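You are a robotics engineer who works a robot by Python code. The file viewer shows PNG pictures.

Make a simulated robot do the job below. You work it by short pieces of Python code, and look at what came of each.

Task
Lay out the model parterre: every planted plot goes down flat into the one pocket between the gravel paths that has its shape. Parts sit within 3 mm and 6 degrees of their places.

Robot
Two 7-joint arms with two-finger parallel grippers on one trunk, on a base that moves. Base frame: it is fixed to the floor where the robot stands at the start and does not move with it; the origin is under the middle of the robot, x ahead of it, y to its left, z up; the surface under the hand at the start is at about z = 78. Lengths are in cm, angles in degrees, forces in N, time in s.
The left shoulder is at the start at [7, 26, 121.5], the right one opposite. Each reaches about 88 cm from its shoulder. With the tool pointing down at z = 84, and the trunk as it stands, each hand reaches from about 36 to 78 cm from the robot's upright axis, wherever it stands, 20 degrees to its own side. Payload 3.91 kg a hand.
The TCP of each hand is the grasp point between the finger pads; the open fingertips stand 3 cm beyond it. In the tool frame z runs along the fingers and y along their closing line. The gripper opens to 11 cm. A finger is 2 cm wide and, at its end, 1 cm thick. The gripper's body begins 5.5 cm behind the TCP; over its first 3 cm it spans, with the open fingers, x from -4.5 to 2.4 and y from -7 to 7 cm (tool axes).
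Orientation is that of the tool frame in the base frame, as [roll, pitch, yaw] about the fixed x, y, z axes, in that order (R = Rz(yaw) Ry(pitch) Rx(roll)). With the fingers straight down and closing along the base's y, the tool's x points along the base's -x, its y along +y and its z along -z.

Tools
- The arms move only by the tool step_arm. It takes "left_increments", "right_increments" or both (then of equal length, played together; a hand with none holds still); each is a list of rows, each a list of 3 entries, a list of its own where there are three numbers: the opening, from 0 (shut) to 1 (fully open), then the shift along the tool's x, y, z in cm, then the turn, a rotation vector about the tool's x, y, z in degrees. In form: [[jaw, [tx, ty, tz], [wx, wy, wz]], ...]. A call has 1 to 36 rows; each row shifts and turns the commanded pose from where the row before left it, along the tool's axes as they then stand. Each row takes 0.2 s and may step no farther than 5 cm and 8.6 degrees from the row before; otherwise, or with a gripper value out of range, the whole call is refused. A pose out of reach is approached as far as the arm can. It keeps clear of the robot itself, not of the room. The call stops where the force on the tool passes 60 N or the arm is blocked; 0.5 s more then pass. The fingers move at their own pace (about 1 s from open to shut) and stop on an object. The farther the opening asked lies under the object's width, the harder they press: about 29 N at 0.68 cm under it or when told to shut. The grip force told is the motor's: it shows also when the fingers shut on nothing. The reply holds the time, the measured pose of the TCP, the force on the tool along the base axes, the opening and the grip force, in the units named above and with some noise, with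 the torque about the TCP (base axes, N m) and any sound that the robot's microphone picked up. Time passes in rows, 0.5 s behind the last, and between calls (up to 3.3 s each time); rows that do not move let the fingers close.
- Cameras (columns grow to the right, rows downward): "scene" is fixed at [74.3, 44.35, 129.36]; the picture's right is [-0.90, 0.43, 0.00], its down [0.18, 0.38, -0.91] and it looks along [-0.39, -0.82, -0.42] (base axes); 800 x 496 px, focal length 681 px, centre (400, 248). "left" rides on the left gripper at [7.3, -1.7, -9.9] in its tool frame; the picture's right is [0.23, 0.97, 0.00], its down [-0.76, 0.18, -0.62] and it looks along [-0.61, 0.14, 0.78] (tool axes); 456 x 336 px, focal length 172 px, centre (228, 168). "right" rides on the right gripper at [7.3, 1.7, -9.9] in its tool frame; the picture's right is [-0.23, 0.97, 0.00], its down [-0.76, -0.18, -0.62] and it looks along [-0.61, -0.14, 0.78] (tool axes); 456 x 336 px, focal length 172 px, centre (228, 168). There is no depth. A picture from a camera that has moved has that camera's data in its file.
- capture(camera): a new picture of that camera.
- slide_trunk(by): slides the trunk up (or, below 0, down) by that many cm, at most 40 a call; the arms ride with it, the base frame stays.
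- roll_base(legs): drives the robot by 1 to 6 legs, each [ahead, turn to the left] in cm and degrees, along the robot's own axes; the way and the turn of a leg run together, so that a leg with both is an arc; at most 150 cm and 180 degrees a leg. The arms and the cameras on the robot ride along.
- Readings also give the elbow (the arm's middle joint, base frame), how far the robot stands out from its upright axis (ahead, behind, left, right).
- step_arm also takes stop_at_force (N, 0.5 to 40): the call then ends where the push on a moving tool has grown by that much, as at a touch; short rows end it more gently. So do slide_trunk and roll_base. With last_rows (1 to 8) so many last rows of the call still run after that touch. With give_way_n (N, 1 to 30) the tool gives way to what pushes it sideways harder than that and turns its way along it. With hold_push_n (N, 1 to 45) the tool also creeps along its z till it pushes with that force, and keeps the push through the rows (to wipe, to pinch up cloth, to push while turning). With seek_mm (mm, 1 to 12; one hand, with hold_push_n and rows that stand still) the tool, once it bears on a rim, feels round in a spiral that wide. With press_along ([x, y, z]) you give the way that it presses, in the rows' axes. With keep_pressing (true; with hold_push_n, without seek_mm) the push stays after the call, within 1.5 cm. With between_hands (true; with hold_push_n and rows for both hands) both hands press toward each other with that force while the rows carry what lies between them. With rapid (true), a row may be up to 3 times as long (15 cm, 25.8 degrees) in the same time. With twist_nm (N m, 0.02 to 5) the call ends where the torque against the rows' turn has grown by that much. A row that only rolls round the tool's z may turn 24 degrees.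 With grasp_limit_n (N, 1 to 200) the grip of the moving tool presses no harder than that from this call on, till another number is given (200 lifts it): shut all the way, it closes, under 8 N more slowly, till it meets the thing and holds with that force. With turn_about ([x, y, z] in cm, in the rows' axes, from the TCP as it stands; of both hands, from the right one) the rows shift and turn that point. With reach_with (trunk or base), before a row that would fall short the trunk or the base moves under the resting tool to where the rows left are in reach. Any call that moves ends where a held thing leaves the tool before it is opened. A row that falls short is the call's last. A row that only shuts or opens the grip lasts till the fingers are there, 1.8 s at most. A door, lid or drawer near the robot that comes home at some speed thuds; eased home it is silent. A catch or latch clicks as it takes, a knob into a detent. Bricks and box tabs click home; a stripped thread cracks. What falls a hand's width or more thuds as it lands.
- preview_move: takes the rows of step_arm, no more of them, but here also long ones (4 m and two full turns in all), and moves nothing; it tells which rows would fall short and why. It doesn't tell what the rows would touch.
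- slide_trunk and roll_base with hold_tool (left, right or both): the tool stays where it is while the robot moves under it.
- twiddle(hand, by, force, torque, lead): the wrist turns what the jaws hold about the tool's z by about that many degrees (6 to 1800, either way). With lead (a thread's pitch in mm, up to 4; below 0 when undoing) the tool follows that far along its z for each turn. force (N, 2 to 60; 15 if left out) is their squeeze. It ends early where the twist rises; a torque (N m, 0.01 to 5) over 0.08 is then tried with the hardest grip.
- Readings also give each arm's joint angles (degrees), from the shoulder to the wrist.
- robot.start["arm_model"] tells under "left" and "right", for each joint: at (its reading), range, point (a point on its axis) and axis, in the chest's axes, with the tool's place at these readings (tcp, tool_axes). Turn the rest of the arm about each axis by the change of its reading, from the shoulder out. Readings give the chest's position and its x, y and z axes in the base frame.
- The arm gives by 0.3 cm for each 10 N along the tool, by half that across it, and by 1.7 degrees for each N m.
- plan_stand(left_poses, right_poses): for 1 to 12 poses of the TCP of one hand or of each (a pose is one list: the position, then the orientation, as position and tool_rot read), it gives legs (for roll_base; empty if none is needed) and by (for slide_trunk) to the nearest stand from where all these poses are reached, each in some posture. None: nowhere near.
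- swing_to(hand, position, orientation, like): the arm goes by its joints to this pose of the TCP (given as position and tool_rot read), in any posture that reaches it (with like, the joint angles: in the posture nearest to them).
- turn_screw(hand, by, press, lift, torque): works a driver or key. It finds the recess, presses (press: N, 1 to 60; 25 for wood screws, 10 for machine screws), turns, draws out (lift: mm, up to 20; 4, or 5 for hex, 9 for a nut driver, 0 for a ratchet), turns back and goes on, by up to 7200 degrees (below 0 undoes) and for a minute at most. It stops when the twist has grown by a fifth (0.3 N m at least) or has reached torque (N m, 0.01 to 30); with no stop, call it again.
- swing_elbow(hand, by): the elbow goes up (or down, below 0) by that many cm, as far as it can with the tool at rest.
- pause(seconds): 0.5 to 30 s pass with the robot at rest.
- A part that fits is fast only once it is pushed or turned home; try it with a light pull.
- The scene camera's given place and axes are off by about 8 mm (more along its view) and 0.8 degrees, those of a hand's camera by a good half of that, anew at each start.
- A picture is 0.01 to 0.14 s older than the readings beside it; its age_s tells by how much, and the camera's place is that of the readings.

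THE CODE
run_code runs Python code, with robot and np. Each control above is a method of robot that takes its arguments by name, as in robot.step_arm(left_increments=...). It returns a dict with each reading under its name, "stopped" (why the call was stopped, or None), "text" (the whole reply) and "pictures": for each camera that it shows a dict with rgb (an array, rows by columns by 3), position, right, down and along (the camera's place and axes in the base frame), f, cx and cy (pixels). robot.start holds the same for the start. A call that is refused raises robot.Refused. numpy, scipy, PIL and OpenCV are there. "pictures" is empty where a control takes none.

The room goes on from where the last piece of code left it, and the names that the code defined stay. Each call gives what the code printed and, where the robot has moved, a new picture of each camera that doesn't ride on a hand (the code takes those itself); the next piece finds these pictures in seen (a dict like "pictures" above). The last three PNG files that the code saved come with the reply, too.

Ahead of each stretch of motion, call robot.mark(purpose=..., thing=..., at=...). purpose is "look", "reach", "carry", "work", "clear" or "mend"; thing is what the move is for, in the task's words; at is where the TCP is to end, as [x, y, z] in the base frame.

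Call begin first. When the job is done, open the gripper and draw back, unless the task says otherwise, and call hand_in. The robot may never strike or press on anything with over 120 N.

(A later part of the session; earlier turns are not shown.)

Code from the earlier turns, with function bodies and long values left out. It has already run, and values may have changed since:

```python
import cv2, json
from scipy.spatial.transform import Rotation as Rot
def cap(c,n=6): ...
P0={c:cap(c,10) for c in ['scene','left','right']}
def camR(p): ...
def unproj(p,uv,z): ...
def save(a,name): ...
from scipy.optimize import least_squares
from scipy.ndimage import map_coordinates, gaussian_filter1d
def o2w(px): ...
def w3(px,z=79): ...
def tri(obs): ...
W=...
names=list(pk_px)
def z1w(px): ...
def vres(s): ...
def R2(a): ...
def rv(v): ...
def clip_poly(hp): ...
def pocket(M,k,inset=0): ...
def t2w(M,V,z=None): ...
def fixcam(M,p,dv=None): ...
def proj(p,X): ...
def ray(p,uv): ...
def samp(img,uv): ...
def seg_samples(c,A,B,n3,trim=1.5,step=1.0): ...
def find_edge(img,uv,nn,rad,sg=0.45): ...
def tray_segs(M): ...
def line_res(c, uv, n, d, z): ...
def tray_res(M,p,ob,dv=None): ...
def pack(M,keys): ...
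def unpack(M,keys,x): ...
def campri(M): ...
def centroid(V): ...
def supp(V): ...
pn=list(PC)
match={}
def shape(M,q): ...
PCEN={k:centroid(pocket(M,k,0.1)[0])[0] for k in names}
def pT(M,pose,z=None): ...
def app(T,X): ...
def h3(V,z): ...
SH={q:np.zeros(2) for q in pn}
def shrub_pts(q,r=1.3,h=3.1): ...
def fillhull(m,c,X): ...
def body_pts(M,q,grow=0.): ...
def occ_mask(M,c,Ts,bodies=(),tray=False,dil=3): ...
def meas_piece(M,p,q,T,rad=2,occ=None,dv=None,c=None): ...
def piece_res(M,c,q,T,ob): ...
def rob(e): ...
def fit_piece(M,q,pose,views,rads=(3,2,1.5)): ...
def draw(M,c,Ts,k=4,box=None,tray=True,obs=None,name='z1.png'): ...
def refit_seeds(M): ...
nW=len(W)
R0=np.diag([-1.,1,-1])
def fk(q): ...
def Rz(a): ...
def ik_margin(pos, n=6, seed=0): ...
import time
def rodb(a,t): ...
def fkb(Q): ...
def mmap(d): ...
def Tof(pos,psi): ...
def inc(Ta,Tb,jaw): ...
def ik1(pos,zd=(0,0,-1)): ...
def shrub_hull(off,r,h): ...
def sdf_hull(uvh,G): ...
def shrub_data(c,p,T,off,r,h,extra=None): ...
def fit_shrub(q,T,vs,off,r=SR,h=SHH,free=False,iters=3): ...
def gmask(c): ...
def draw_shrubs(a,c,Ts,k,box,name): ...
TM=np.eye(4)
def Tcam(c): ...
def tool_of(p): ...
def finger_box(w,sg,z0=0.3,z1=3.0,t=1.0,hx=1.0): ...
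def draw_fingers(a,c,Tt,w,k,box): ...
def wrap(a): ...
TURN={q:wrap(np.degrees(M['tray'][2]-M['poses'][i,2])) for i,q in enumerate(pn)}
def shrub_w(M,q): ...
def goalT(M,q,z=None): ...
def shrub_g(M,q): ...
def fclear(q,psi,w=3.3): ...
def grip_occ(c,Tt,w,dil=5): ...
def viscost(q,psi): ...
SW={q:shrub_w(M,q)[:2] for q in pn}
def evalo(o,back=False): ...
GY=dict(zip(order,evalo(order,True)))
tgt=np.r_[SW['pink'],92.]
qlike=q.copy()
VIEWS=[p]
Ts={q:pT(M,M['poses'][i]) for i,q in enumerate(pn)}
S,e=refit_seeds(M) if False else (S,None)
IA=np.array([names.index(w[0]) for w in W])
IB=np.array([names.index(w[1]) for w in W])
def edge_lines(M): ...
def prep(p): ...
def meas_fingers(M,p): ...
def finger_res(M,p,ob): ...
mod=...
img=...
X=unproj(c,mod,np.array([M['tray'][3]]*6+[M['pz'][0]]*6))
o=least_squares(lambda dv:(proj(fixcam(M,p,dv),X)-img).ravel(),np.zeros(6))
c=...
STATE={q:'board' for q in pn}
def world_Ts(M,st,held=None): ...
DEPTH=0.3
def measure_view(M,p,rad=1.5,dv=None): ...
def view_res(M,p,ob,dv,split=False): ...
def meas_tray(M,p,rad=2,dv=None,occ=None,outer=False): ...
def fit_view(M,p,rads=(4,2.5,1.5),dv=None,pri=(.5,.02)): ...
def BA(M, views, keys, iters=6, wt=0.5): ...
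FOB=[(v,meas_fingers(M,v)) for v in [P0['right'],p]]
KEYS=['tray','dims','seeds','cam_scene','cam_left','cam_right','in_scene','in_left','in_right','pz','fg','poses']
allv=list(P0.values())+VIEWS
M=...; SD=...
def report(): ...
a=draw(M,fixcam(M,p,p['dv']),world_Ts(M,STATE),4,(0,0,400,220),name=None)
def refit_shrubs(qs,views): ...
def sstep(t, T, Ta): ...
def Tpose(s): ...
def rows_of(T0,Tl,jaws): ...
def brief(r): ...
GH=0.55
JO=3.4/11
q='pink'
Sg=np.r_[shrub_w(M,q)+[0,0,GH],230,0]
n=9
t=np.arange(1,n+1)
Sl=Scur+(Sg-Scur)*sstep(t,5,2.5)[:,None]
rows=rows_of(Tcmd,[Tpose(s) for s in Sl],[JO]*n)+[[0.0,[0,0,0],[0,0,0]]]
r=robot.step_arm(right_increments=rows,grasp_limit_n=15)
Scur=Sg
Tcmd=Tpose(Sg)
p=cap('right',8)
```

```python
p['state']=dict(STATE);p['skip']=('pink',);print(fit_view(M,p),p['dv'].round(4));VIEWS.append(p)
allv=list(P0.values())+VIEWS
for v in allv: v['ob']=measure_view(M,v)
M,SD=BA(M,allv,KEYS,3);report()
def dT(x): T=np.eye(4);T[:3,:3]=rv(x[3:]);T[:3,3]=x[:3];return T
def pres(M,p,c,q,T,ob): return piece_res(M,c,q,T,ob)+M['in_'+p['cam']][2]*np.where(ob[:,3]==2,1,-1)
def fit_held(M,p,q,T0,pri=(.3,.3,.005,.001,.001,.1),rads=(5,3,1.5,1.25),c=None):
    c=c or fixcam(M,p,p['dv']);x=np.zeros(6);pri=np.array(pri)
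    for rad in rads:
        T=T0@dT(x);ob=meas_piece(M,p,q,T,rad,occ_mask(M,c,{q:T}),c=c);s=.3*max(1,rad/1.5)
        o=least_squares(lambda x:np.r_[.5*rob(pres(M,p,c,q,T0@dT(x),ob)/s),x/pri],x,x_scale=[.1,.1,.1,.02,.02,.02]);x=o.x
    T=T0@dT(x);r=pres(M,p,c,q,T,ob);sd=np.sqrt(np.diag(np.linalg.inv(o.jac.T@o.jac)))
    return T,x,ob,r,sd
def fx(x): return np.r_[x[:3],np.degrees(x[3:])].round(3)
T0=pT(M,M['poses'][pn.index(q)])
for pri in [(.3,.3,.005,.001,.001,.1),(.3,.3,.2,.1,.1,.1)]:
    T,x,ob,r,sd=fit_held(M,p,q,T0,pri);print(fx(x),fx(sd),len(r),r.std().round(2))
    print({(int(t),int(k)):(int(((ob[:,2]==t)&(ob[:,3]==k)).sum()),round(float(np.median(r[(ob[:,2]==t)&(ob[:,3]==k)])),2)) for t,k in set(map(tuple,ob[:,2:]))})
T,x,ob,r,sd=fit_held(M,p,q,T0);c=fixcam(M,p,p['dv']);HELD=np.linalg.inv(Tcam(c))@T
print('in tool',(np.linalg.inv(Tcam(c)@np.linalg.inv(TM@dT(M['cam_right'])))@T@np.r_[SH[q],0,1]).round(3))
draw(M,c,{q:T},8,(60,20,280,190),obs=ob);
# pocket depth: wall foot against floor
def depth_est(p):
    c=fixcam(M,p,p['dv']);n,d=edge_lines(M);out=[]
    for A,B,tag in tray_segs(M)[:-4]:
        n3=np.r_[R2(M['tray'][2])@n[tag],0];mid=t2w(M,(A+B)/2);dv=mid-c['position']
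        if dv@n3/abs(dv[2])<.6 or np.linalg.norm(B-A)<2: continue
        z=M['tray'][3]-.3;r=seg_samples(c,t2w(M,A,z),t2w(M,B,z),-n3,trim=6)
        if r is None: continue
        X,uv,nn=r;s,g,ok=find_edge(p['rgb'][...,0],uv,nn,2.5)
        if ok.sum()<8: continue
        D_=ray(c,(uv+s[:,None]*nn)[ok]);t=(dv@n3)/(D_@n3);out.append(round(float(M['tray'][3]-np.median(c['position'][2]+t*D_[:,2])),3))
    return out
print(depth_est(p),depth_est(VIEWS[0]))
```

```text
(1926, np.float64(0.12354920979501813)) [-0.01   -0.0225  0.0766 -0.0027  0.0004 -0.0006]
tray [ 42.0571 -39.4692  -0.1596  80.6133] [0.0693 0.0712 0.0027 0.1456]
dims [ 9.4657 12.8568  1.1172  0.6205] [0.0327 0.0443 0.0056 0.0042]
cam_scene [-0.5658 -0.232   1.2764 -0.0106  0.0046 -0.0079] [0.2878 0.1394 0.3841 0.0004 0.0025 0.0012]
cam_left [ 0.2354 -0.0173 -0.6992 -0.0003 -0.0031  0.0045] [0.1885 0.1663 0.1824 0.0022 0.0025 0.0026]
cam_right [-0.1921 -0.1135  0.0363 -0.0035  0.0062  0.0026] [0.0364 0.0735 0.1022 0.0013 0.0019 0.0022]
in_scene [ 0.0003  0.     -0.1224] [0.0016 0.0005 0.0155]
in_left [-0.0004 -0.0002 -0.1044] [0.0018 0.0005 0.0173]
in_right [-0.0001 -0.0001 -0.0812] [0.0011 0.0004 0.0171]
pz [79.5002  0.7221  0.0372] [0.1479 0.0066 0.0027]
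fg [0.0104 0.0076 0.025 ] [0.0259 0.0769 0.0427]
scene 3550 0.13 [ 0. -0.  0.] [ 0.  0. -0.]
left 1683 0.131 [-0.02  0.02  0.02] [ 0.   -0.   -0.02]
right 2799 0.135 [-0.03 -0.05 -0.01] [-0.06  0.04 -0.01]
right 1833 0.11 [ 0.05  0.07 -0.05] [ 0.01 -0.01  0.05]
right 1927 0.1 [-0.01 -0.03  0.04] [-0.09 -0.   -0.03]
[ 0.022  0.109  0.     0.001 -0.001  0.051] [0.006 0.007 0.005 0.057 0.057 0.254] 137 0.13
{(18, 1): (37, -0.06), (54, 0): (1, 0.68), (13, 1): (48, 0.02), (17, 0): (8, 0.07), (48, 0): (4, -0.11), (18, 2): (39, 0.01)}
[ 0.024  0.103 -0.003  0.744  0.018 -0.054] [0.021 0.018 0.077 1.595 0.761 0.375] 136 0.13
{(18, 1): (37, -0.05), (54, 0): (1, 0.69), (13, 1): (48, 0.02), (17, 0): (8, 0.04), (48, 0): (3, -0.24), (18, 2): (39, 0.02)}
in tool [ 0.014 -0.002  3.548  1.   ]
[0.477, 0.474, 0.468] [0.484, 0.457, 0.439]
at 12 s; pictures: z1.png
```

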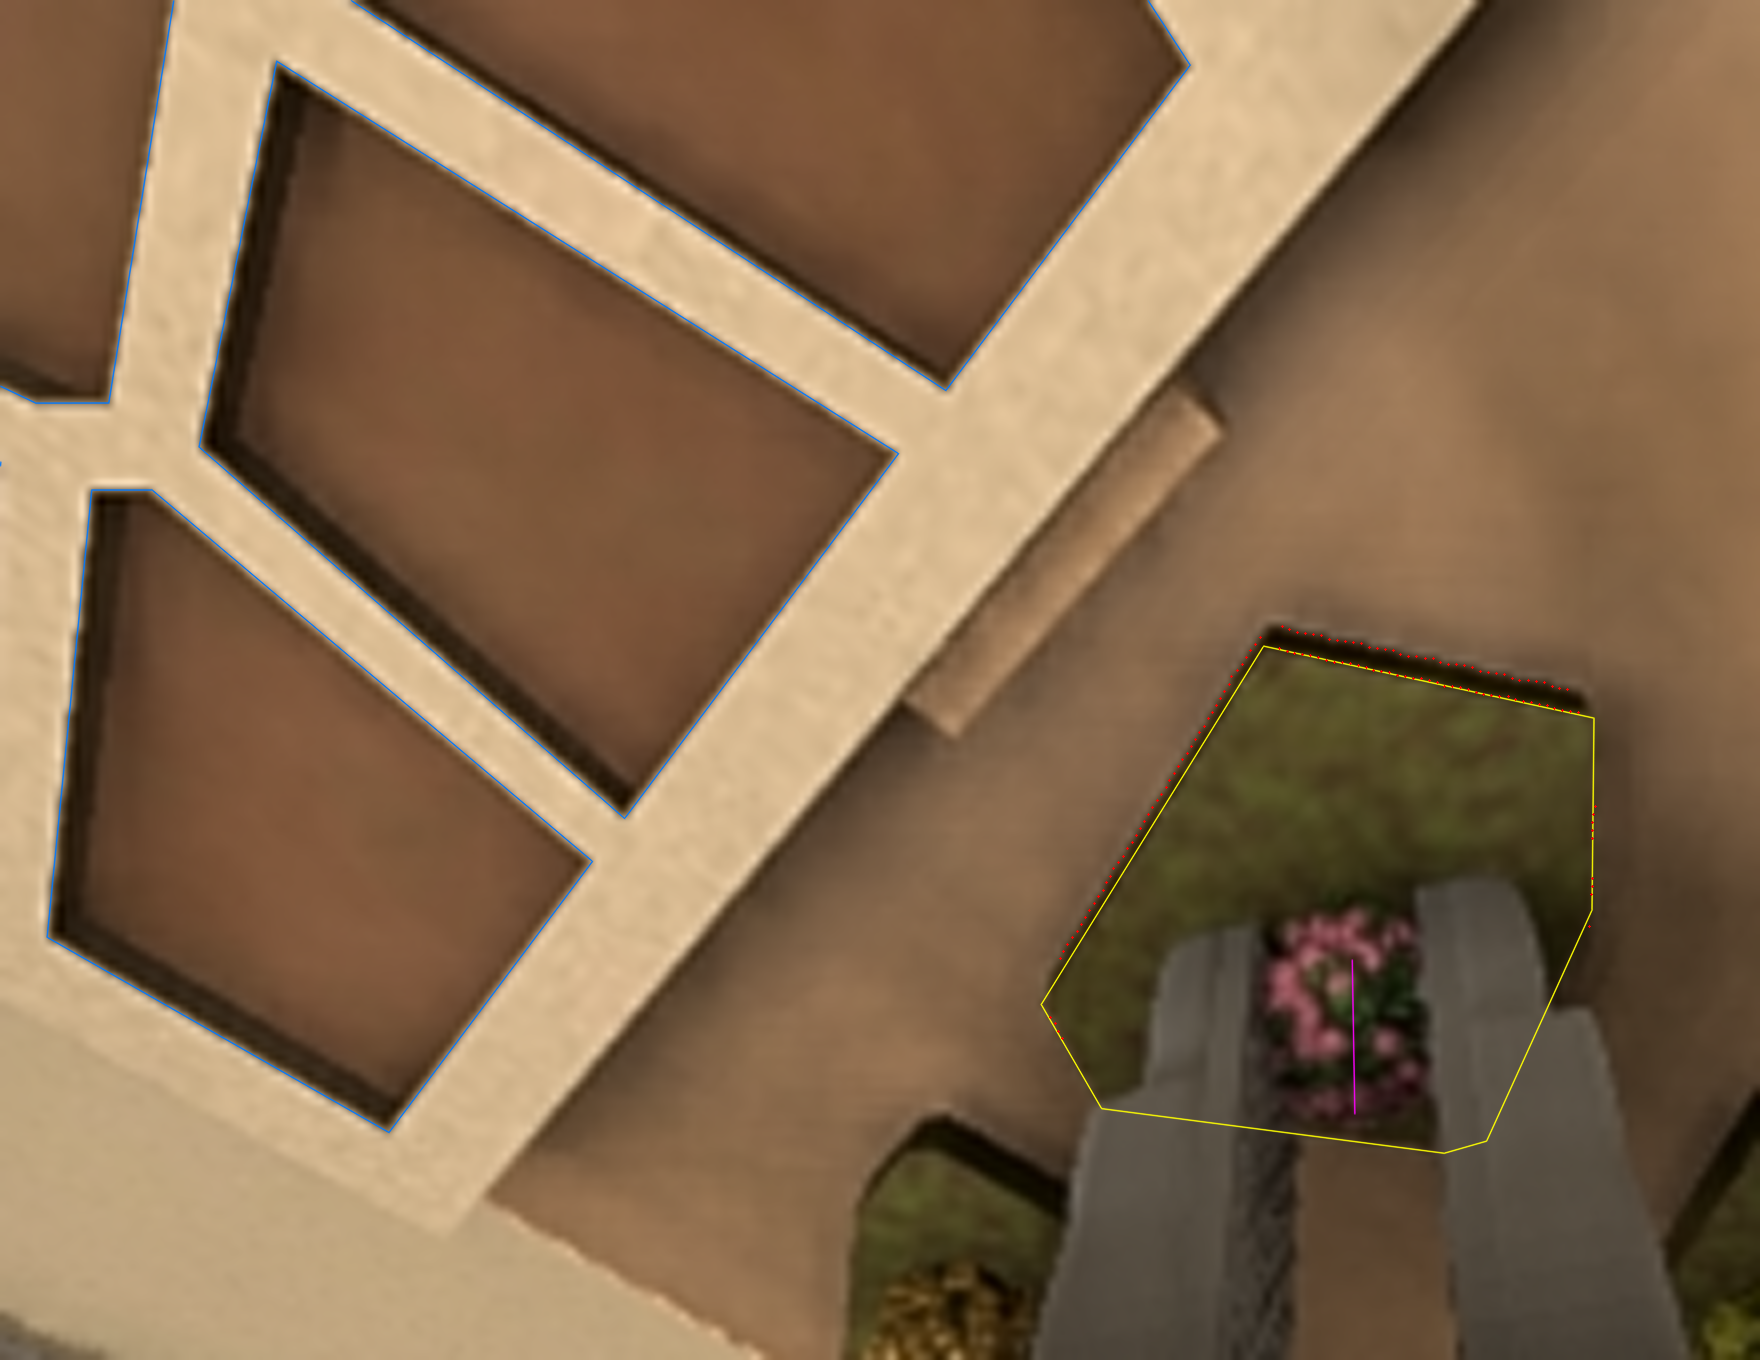

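```python
DEPTH=0.47
def tool_true(p): return Tcam(fixcam(M,p,p['dv']))@np.linalg.inv(TM@dT(M['cam_right']))
def S_of(T,yaw_near):
    y=T[:3,1];yaw=np.degrees(np.arctan2(-y[0],y[1]));yaw=yaw_near+wrap(yaw-yaw_near)
    Rl=(Rz(yaw)@R0).T@T[:3,:3];lean=np.degrees(np.arctan2(Rl[0,2],Rl[2,2]))
    s=np.r_[T[:3,3]+3*T[:3,2],yaw,lean];e=Rot.from_matrix(Tpose(s)[:3,:3].T@T[:3,:3]).as_rotvec();return s,e
def Tse(s,e):
    T=Tpose(s);T[:3,:3]=T[:3,:3]@rv(e);T[:3,3]=np.array(s[:3])-3*T[:3,2];return T
def poly_sd(V,X):
    e=np.roll(V,-1,0)-V;n=np.stack([e[:,1],-e[:,0]],1);n/=np.linalg.norm(n,axis=1)[:,None]+1e-9
    return (X@n.T-(V*n).sum(1)).max(1)
def obstacles(skip=()):
    ob=[]
    for q,T in world_Ts(M,STATE).items():
        if q in skip: continue
        ob.append(('c',app(T,np.r_[SH[q],0])[:2],T[2,3]+2.65));ob.append(('p',app(T,h3(shape(M,q)[0],0))[:,:2],T[2,3]))
    a,b=M['dims'][:2]+M['dims'][2];ob.append(('p',t2w(M,np.array([[a,b],[-a,b],[-a,-b],[a,-b]]))[:,:2],M['tray'][3]))
    for c_ in [(0,b+.4),(0,-b-.4),(a+.4,0),(-a-.4,0)]:
        h=np.array([2.1,.5] if c_[0]==0 else [.5,2.1]);ob.append(('p',t2w(M,c_+h*np.array([[1,1],[-1,1],[-1,-1],[1,-1]]))[:,:2],M['pz'][0]+.1))
    return ob
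def clear_pts(X,obs):
    d=np.full(len(X),9.)
    for k,G,z in obs:
        h=np.linalg.norm(X[:,:2]-G,axis=1)-.95 if k=='c' else poly_sd(G,X[:,:2]);d=np.minimum(d,np.maximum(h,X[:,2]-z))
    return d
def finger_pts(w): return np.array([[x,sg*(w/2+y),3] for sg in(1,-1) for x in(-1,-.5,0,.5,1) for y in(0,.5,1)])
def plan(Ta,ya,Tb,yb,w,held=None,skip=(),vmax=3.6,wmax=8.2):
    sa,ea=S_of(Ta,ya);sb,eb=S_of(Tb,yb);obs=obstacles(skip);X=finger_pts(w)
    if held is not None:
        V=shape(M,held[0])[0];E=np.vstack([V[i]+(V[(i+1)%len(V)]-V[i])*np.linspace(0,1,8,endpoint=False)[:,None] for i in range(len(V))]+[V*.6,V*.3]);X=np.vstack([X,app(held[1],h3(E,-M['pz'][1]))])
    dist=np.linalg.norm(sb[:2]-sa[:2]);dy=np.hypot(sb[3]-sa[3],sb[4]-sa[4]);Tacc=3.0
    Tl=max(dist/vmax,dy/wmax,Tacc)+Tacc
    def states(t,zt,Tu,Td,t1,t2,T):
        u=sstep(t-t1,Tl,Tacc);S_=sa+(sb-sa)*u[:,None]
        S_[:,2]=sa[2]+(zt-sa[2])*sstep(t,Tu,Tu/2)+(sb[2]-zt)*sstep(t-(T-Td),Td,Td/2);return S_,u
    def clr(S_):
        Rm=(Rot.from_euler('z',S_[:,3:4],degrees=True).as_matrix()@R0)@Rot.from_euler('y',S_[:,4:5],degrees=True).as_matrix()
        P_=np.einsum('nij,kj->nki',Rm,X-[0,0,3])+S_[:,None,:3];return clear_pts(P_.reshape(-1,3),obs).reshape(len(S_),-1).min(1)
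    # lowest transit height that clears everything by 1 cm
    S_=sa+(sb-sa)*np.linspace(0,1,60)[:,None];zt=max(sa[2],sb[2])+1.2
    while True:
        S_[:,2]=zt;cc=clr(S_);far=np.minimum(np.linalg.norm(S_[:,:2]-sa[:2],axis=1),np.linalg.norm(S_[:,:2]-sb[:2],axis=1))
        if (cc>np.minimum(.5+far*.5,1.0)).all() or zt>90: break
        zt+=.2
    Tu=2.2*np.sqrt(zt-sa[2]);Td=2.6*np.sqrt(zt-sb[2]);best=None
    for t1 in np.arange(1.0,Tu+.6,.5):
        for t2 in np.arange(1.5,Td+1.1,.5):
            T=t1+Tl+t2
            if T<Tu+Td-1 or (best and T>=best[0]): continue
            S_,u=states(np.arange(0,T,.25),zt,Tu,Td,t1,t2,T);mv=np.minimum(np.minimum(u,1-u)*(dist+dy*.05),1)
            if (clr(S_)>=np.minimum(.9,mv*2.5)-.02)[mv>.02].all(): best=(T,t1,t2)
    if best is None: best=(Tu+Tl+Td,Tu,Td)
    T,t1,t2=best;n=int(np.ceil(T));S_,u=states(np.arange(1,n+1)*T/n,zt,Tu,Td,t1,t2,T)
    return [Tse(s,ea+(eb-ea)*v) for s,v in zip(S_,u)],dict(n=n,zt=round(zt,2),t1=t1,t2=t2)
def check(rows):
    r=robot.preview_move(right_increments=rows)
    if 'every row is in reach' not in r['text']: print('PREVIEW',r['text']);return False
    return True
def look(r,n=8,held=None,skip=(),dv0=None):
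    p=cap('right',n);p['w']=r['right_width'];p['state']=dict(STATE);p['skip']=skip
    if held: p['held']=held
    return p
HOV=0.45
def hover_goal(q,HELD,h=HOV): return goalT(M,q,M['tray'][3]+h+M['pz'][1])@np.linalg.inv(TM@dT(M['cam_right'])@HELD)
def misfit(q,T):
    # pose error of the plot against its pocket, and worst overlap with the rim
    G=goalT(M,q,M['tray'][3]+M['pz'][1]);E=np.linalg.inv(G)@T;V=shape(M,q)[0];B=app(E,h3(V,-M['pz'][1]))
    P_=pocket(M,match[q])[0]-PCEN[match[q]]
    return np.r_[B[:,:2].mean(0)-V.mean(0),E[2,3],np.degrees(Rot.from_matrix(E[:3,:3]).as_rotvec())].round(3),round(float(-poly_sd(P_,B[:,:2]).max()),3)
Ta=tool_true(p);Tb=hover_goal(q,HELD);STATE[q]='held';yaw=GY[q]
Tl,info=plan(Ta,yaw,Tb,yaw+TURN[q],1.7,(q,TM@dT(M['cam_right'])@HELD));rows=rows_of(Ta,Tl,[0]*len(Tl));print(info,np.array([T[:3,3] for T in Tl]).round(2))
if check(rows):
    robot.mark(purpose='carry',thing='planted plot with the pink shrub',at=(Tb[:3,3]-[0,0,HOV+DEPTH]).tolist())
    r=robot.step_arm(right_increments=rows);brief(r);yaw+=TURN[q]
    pg=p;p=look(r,held=(q,HELD));print(fit_view(M,p),p['dv'].round(4));c=fixcam(M,p,p['dv'])
    print('tool err',fx(np.r_[(E:=np.linalg.inv(Tb)@tool_true(p))[:3,3],Rot.from_matrix(E[:3,:3]).as_rotvec()]))
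    print('misfit by grasp picture',misfit(q,Tcam(c)@HELD))
    T,x,ob,rr,sd=fit_held(M,p,q,Tcam(c)@HELD,(.1,.1,.02,.003,.003,.03),(2,1.5,1.25));print(fx(x),fx(sd),len(rr),rr.std().round(2),misfit(q,T))
    draw(M,c,{q:Tcam(c)@HELD},8,(130,50,330,200),obs=ob);draw(M,c,{},3,name='z2.png')
```

```text
{'n': 10, 'zt': np.float64(83.53), 't1': np.float64(1.0), 't2': np.float64(1.5)} [[ 38.28 -58.29  83.29]
 [ 38.29 -58.09  84.45]
 [ 38.35 -56.74  85.9 ]
 [ 38.46 -53.96  86.51]
 [ 38.59 -50.64  86.53]
 [ 38.72 -47.47  86.53]
 [ 38.8  -45.41  86.53]
 [ 38.83 -44.8   86.27]
 [ 38.83 -44.79  85.55]
 [ 38.83 -44.79  85.33]]
t 14.2 stopped None pos [38.82, -44.85, 85.5] [180.0, -0.1, 29.8] F [-0.4, 0.0, 0.4] Tq [0.01, 0.01, 0.01] w 1.57 grip 14.3 q [93.4, 68.1, -117.6, 116.3, -67.1, -9.3, -73.9] trunk 21.5
   ["right joints allow a turn about the tool's z of: [240.0, -100.0]"]
(2952, np.float64(0.12532715599870406)) [ 0.0342 -0.2047  0.0613  0.0014  0.0019  0.0015]
tool err [ 0.018  0.163 -0.054  0.     0.159  0.095]
misfit by grasp picture (array([ 0.126, -0.107,  0.504,  0.1  , -0.123, -0.095]), -0.125)
[ 0.061  0.095  0.002  0.011 -0.066 -1.88 ] [0.011 0.012 0.02  0.171 0.171 0.335] 123 0.56 (array([ 0.176, -0.005,  0.507,  0.113, -0.187, -1.975]), -0.187)
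at 14 s; pictures: scene, z1.png, z2.png
```

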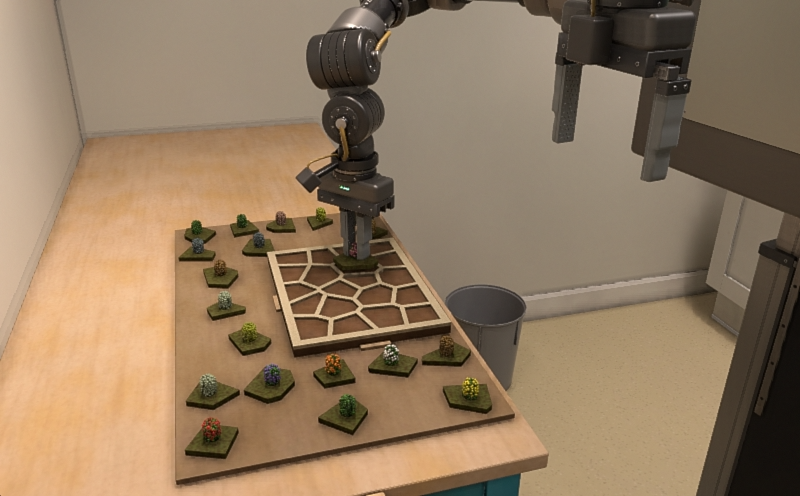

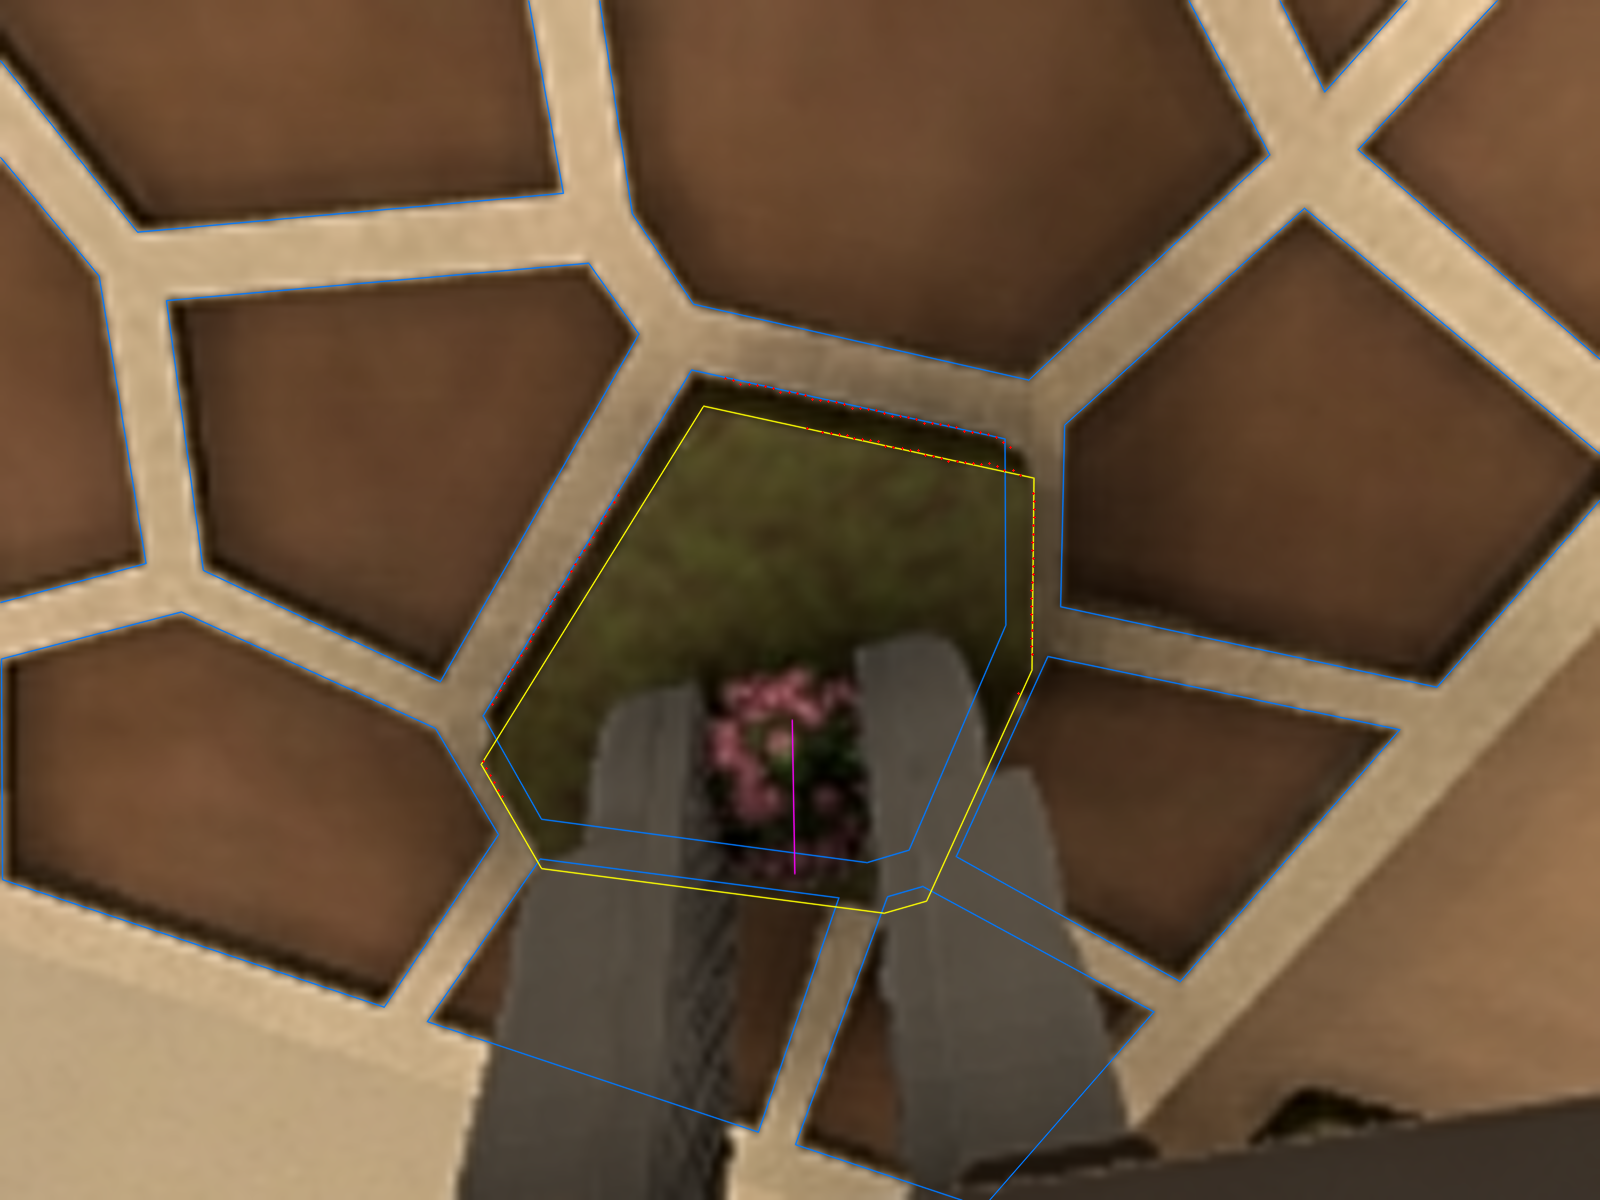

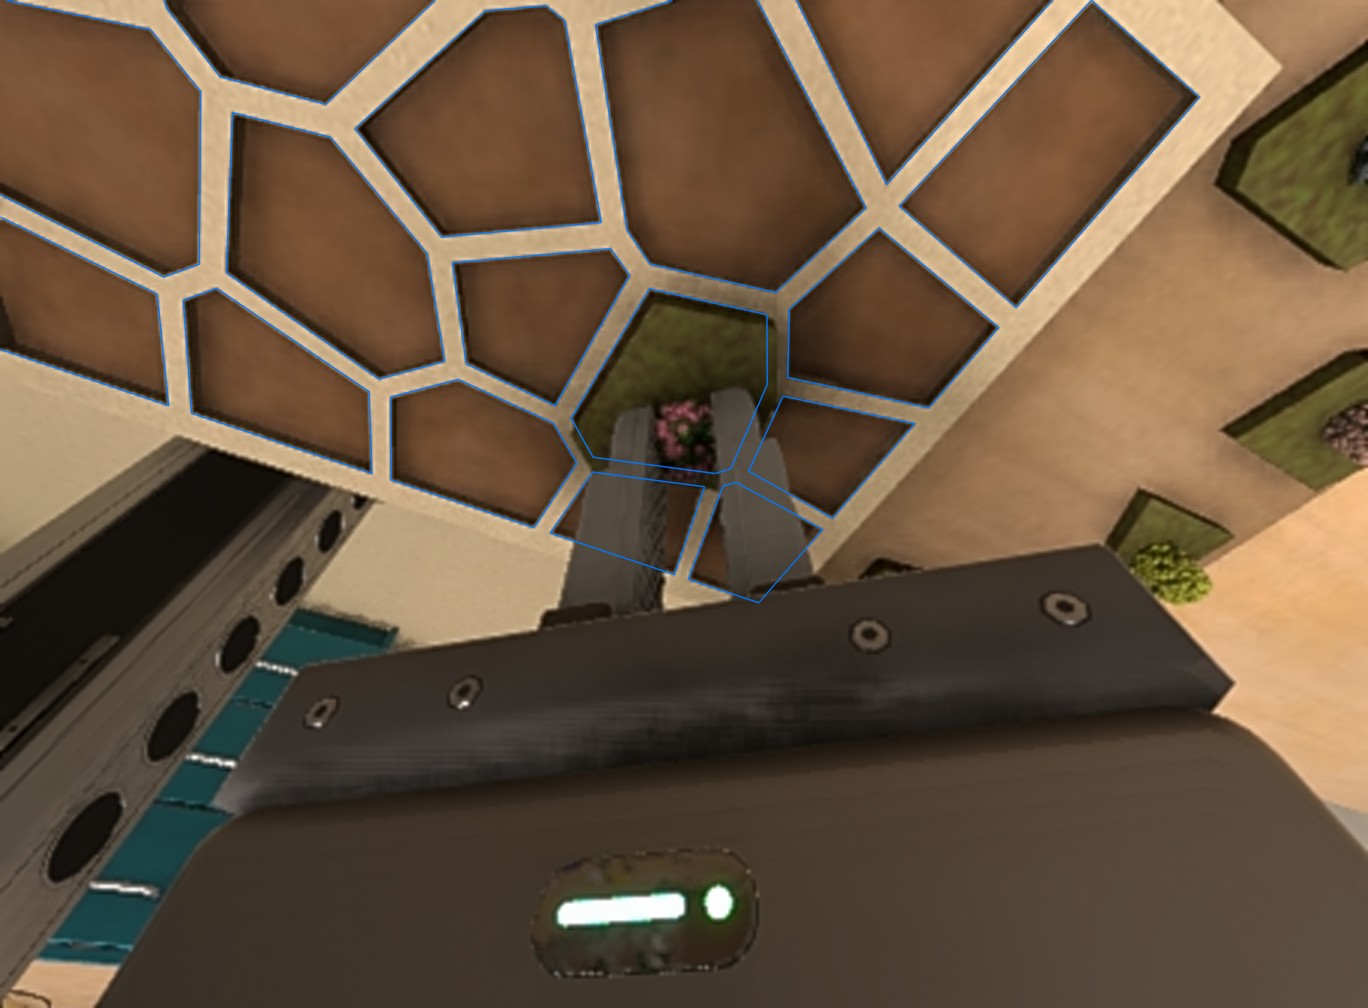

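```python
def slip(pg,p,q,HELD):
    # texture motion of the plot's top between the grasp picture and this one (camera frame)
    c={'position':np.zeros(3),'R':np.eye(3),'f':171.6,'cx':228,'cy':168,'rgb':p['rgb']}
    V=pocket(M,match[q],.25)[0]-PCEN[match[q]];m=np.zeros((336,456),np.uint8);fillhull(m,c,app(HELD,h3(V,0)))
    g=grip_occ(c,np.linalg.inv(TM@dT(M['cam_right'])),p['w'],3);m=(m>0)&~g&~occ_mask(M,c,{q:HELD})
    yy,xx=np.nonzero(m);uv=np.c_[xx+.5,yy+.5];Hi=np.linalg.inv(HELD);cl=dict(c);cl['position']=Hi[:3,3];cl['R']=Hi[:3,:3];X=unproj(cl,uv,0)
    def hp(v):
        a=np.log(v['rgb'][...,0]+v['rgb'][...,1]+5).astype(np.float32);mm=m.astype(np.float32)
        return cv2.GaussianBlur(a,(0,0),.7)-cv2.GaussianBlur(a*mm,(0,0),2.5)/(cv2.GaussianBlur(mm,(0,0),2.5)+1e-3)
    A,B=hp(pg),hp(p);a=A[yy,xx]
    def f(x):
        u=proj(c,app(HELD@dT(np.r_[x[:2],0,0,0,x[2]]),X));return map_coordinates(B,[u[:,1]-.5,u[:,0]-.5],order=1,mode='nearest')-a
    o=least_squares(f,np.zeros(3)+1e-4,loss='soft_l1',f_scale=.01,x_scale=[.05,.05,.02],diff_step=None)
    return np.r_[o.x[:2],np.degrees(o.x[2])].round(3),round(float(np.corrcoef(a,o.fun+a)[0,1]),2),len(a)
print(slip(pg,p,q,HELD))
p2=look(r,held=(q,HELD));print(fit_view(M,p2),p2['dv'].round(4),p2['position'],p['position'],misfit(q,Tcam(fixcam(M,p2,p2['dv']))@HELD))
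for i in range(4):
    p3=look(r,1,held=(q,HELD));p3['dv']=p2['dv'];fit_view(M,p3,(1.5,),p2['dv']);print(p3['age_s'],p3['position'],misfit(q,Tcam(fixcam(M,p3,p3['dv']))@HELD))
```

```text
(array([ 0.009, -0.002,  0.126]), 0.95, 1209)
(2951, np.float64(0.1243920217179628)) [ 0.0343 -0.2047  0.0612  0.0014  0.0019  0.0015] [ 46.06 -42.59  95.24] [ 46.06 -42.59  95.24] (array([ 0.126, -0.107,  0.504,  0.1  , -0.123, -0.095]), -0.125)
0.044 [ 46.06 -42.59  95.24] (array([ 0.126, -0.107,  0.505,  0.099, -0.121, -0.095]), -0.125)
0.044 [ 46.06 -42.59  95.24] (array([ 0.126, -0.107,  0.504,  0.1  , -0.123, -0.095]), -0.125)
0.044 [ 46.06 -42.59  95.24] (array([ 0.126, -0.107,  0.504,  0.1  , -0.123, -0.095]), -0.125)
0.044 [ 46.06 -42.59  95.24] (array([ 0.126, -0.107,  0.504,  0.1  , -0.123, -0.095]), -0.125)
at 14 s; pictures: none, as the robot has not moved
```

```python
def fine_rows(Ta,Tb,n_lat,n,jaw=0.):
    sa,ea=S_of(Ta,0);sb,eb=S_of(Tb,sa[3]);t=np.arange(1,n+1);u=sstep(t,n_lat,n_lat/2);v=sstep(t,n,min(1.5,n/2))
    Tl=[]
    for a,b in zip(u,v):
        s=sa+(sb-sa)*a;s[2]=sa[2]+(sb[2]-sa[2])*b;Tl.append(Tse(s,ea+(eb-ea)*a))
    return rows_of(Ta,Tl,[jaw]*n)
VIEWS.append(p)
Ta=tool_true(p);Tb=hover_goal(q,HELD,.15);rows=fine_rows(Ta,Tb,1.5,2);print(np.round([r_[1]+r_[2] for r_ in rows],3))
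r=robot.step_arm(right_increments=rows);brief(r)
p=look(r,4,held=(q,HELD));print(fit_view(M,p),p['dv'].round(4));c=fixcam(M,p,p['dv']);print(misfit(q,Tcam(c)@HELD),slip(pg,p,q,HELD))
```

```text
[[-0.015 -0.131  0.177 -0.    -0.128 -0.076]
 [-0.004 -0.031  0.177 -0.    -0.031 -0.019]]
t 15.0 stopped None pos [38.67, -44.77, 84.89] [180.0, -0.1, 29.9] F [0.0, 0.1, 0.1] Tq [0.0, 0.02, -0.01] w 1.57 grip 13.5 q [92.8, 67.9, -117.7, 116.4, -66.7, -9.8, -73.6] trunk 21.5
   ["right joints allow a turn about the tool's z of: [240.0, -100.0]"]
(2891, np.float64(0.11746218989849133)) [ 0.0519 -0.1991 -0.0003  0.      0.0014 -0.0005]
(array([-0.043,  0.068,  0.172,  0.072, -0.059, -0.085]), -0.042) (array([ 0.009, -0.002,  0.111]), 0.96, 1209)
at 15 s; pictures: scene
```

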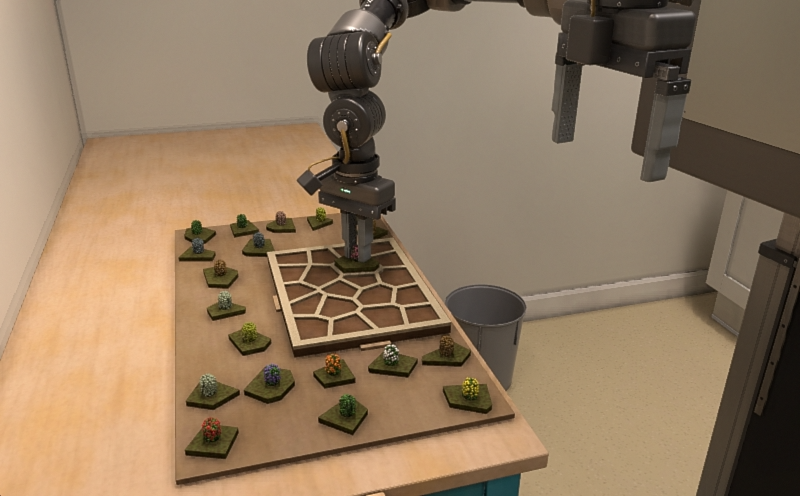

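```python
Ta=tool_true(p);Tb=hover_goal(q,HELD,-DEPTH-.03);rows=fine_rows(Ta,Tb,1,4);print(np.round([r_[1]+r_[2] for r_ in rows],3))
r=robot.step_arm(right_increments=rows,stop_at_force=4);brief(r)
p=look(r,4,held=(q,HELD));print(fit_view(M,p),p['dv'].round(4));c=fixcam(M,p,p['dv']);print(misfit(q,Tcam(c)@HELD),slip(pg,p,q,HELD))
draw(M,c,{q:Tcam(c)@HELD},8,(130,50,330,200),tray=False);
```

```text
[[-0.003  0.079  0.079 -0.019 -0.091 -0.085]
 [ 0.     0.001  0.257  0.     0.     0.   ]
 [ 0.     0.001  0.257  0.     0.     0.   ]
 [ 0.     0.     0.079  0.     0.     0.   ]]
t 16.1 stopped None pos [38.76, -44.78, 84.39] [179.9, 0.3, 30.5] F [-0.9, 0.3, 2.0] Tq [0.03, -0.03, 0.02] w 1.57 grip 14.1 q [91.9, 67.4, -117.9, 115.6, -66.2, -10.3, -74.5] trunk 21.5
   ["right joints allow a turn about the tool's z of: [240.0, -100.0]"]
(2888, np.float64(0.12099192833981112)) [ 0.0536 -0.0941  0.0257  0.0014  0.0019 -0.0007]
(array([-0.004, -0.052, -0.443, -0.338,  0.09 ,  0.429]), -0.027) (array([ 0.01 , -0.003,  0.017]), 0.96, 1209)
at 16 s; pictures: scene, z1.png
```

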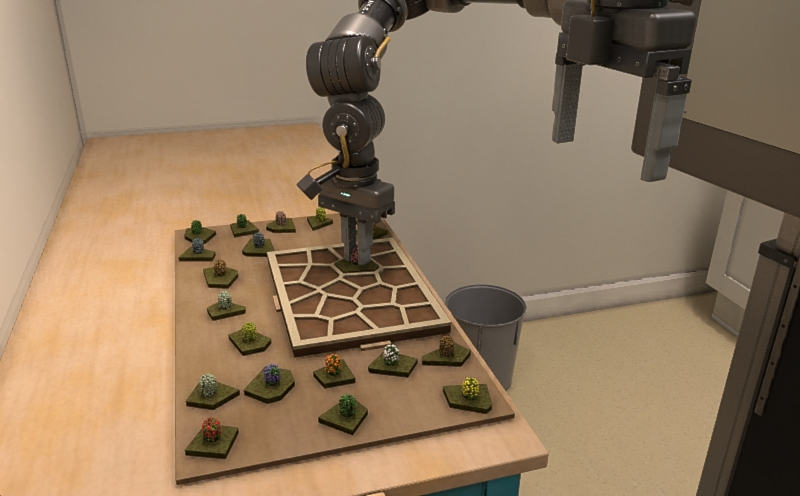

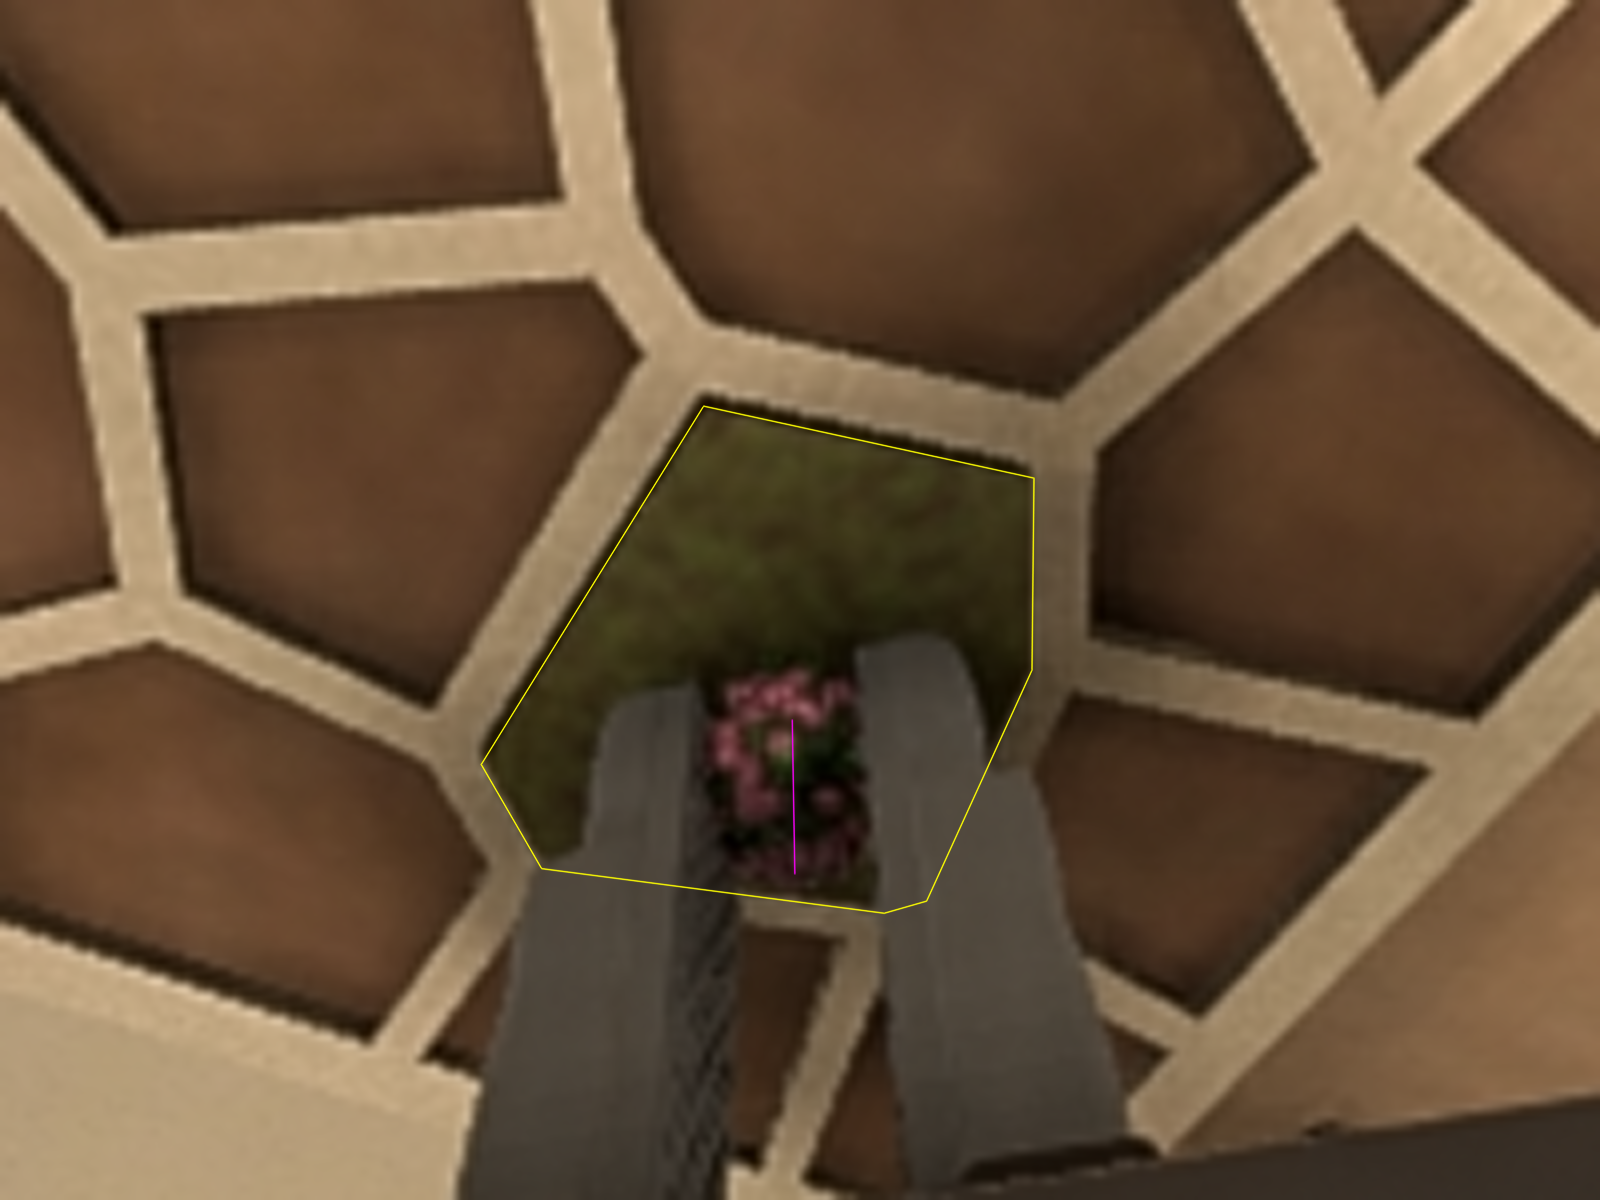

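```python
JO=3.2/11
def meas_piece(M,p,q,T,rad=2,occ=None,dv=None,c=None):
    prep(p);c=c or fixcam(M,p,dv);V,tags,cen=shape(M,q);n,d=edge_lines(M);th=M['pz'][1];out=[]
    img=p['rgb'][...,0]
    for i in range(len(V)):
        A,B=V[i],V[(i+1)%len(V)];n3=T[:3,:3]@np.r_[n[tags[i]],0]
        mid=app(T,np.r_[(A+B)/2,0]);facing=(c['position']-mid)@n3>0
        todo=[(0,0,1)]
        if facing:
            u0=proj(c,mid);tt=proj(c,app(T,np.r_[B,0]))-u0;tt/=np.linalg.norm(tt)+1e-9;dd=proj(c,app(T,np.r_[(A+B)/2,-th]))-u0
            hp=abs(tt[0]*dd[1]-tt[1]*dd[0]);todo=[(1,-th,1)]+([(2,0,-1)] if hp>2.5 else [])
        for kind,z,sg in todo:
            r=seg_samples(c,app(T,np.r_[A,z]),app(T,np.r_[B,z]),n3)
            if r is None: continue
            X,uv,nn=r;s,g,ok=find_edge(img,uv,nn*sg,rad);u=uv+s[:,None]*nn*sg
            qi=u.astype(int).clip(0,[img.shape[1]-1,img.shape[0]-1])
            ok&=(g>(7 if kind==1 else 4.5))&~p['grip'][qi[:,1],qi[:,0]]
            if occ is not None: ok&=~occ[qi[:,1],qi[:,0]]
            out.append(np.c_[u,np.full(len(u),tags[i]),np.full(len(u),kind)][ok])
    return np.vstack(out) if out else np.zeros((0,4))
LEAN={q:0 for q in pn}
LABEL={'pink':'pink','blueA':'blue-grey','blueB':'blue-grey','limeA':'lime','limeB':'lime','mauve':'mauve','sageA':'sage','sageB':'sage','greenA':'green','greenB':'green','greenC':'green','ochre':'ochre','brownA':'brown','brownB':'brown','brownC':'brown','red':'red','yellow':'yellow','white':'white','orange':'orange','purple':'purple'}
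def thing(q): return f'planted plot with the {LABEL[q]} shrub'
def best_views(q,k=3):
    X=shrub_w(M,q)+[0,0,1.3];sc=[]
    for i,v in enumerate(VIEWS+[P0['right'],P0['left']]):
        if v['state'][q]!='board' or q in v.get('skip',()): continue
        c=fixcam(M,v,v['dv']);u=proj(c,X);d=(X-c['position'])@c['R'][:,2]
        if d<3 or not(20<u[0]<436 and 20<u[1]<316) or v['grip'][int(u[1])-8:int(u[1])+8,int(u[0])-8:int(u[0])+8].any(): continue
        sc.append((np.linalg.norm(X-c['position']),i,v))
    return [t[2] for t in sorted(sc,key=lambda t:t[:2])[:k]]+[P0['scene']]
def release(q):
    global r,p,STATE
    robot.mark(purpose='clear',thing=thing(q),at=tool_true(p)[:3,3].tolist())
    r=robot.step_arm(right_increments=[[JO,[0,0,0],[0,0,0]]]);STATE[q]='placed'
    dv=p['dv'];p=look(r,4);fit_tray_view(p);print('released',q,'w',r['right_width'],'F',r['right_wrist_force'],r['stopped'])
def fit_tray_view(p,rads=(4,2.5,1.5,1.25)):
    fit_view(M,p,rads[:2]);dva=p['dv'].copy();sk=p['skip']
    if len(p['ob']['tray'][0])>400:
        p['skip']=tuple(pn);out=fit_view(M,p,rads[2:],dva);p['skip']=sk
    else: out=fit_view(M,p,rads[2:],dva)
    return out
def pick(q):
    global r,p,pg,yaw,HELD
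    refit_shrubs([q],best_views(q))
    Ta=tool_true(p);Sg=np.r_[shrub_w(M,q)+[0,0,GH],GY[q],LEAN[q]]
    if LEAN[q]:
        zt=Tpose(Sg)[:3,2];Sg[2]+=.12;Sg[:2]+=zt[:2]*0.8
    Tb=Tpose(Sg);Tl,info=plan(Ta,yaw,Tb,GY[q],3.2);rows=rows_of(Ta,Tl,[JO]*len(Tl))+[[0.0,[0,0,0],[0,0,0]]];print(q,info)
    if not check(rows): return False
    robot.mark(purpose='reach',thing=thing(q),at=Tb[:3,3].tolist())
    r=robot.step_arm(right_increments=rows);brief(r);yaw=GY[q]
    p=pg=look(r,10,skip=(q,));print('view',fit_view(M,p),p['dv'].round(3));VIEWS.append(p)
    return measure_grasp(q)
def measure_grasp(q):
    global HELD,GR
    T0=pT(M,M['poses'][pn.index(q)]);c=fixcam(M,p,p['dv'])
    T6,x6,ob,rr,sd=fit_held(M,p,q,T0,(.3,.3,.1,.03,.03,.05));T,x,ob,rr,sd=fit_held(M,p,q,T0,(.3,.3,.005,.001,.001,.02))
    HELD=np.linalg.inv(Tcam(c))@T;it=(np.linalg.inv(tool_true(p))@T@np.r_[SH[q],0,1])[:3]
    print('moved',fx(x),'sd',fx(sd)[[0,1,5]],'n',len(rr),'rms',(1.48*np.median(np.abs(rr))).round(2),'free',fx(x6),'shrub in tool',it.round(2))
    GR=draw(M,c,{q:T},6,(160,70,300,190),obs=ob,name=None);save(GR,'z1.png')
    return r['stopped'] is None and 1.3<r['right_width']<2 and len(rr)>50 and np.median(np.abs(rr))<.2 and np.abs(x[:2]).max()<.4 and abs(x[5])<.04
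release('pink');print(pick('blueA'))
```

```text
released pink w 3.18 F [-0.9, -0.9, 0.0] None
blueA [ 0.1 -0.2] -> [ 0.07 -0.2 ] 2
blueA {'n': 13, 'zt': np.float64(84.61), 't1': np.float64(2.0), 't2': np.float64(2.5)}
t 20.8 stopped None pos [50.24, -59.9, 82.84] [180.0, -0.1, 30.0] F [0.3, 0.5, 0.5] Tq [-0.03, -0.03, -0.04] w 1.58 grip 13.9 q [90.9, 58.4, -123.0, 67.1, -60.0, 12.3, -108.0] trunk 21.5
   ["right joints allow a turn about the tool's z of: [290.0, -70.0]"]
view (1697, np.float64(0.15712760439091888)) [ 0.066  0.002  0.046  0.001 -0.    -0.   ]
moved [ 0.005  0.005 -0.    -0.005  0.003  0.486] sd [0.007 0.007 0.278] n 123 rms 0.13 free [ 0.012  0.011 -0.03  -0.623  0.55   0.456] shrub in tool [ 0.06 -0.02  3.48]
True
at 21 s; pictures: scene, z1.png
```

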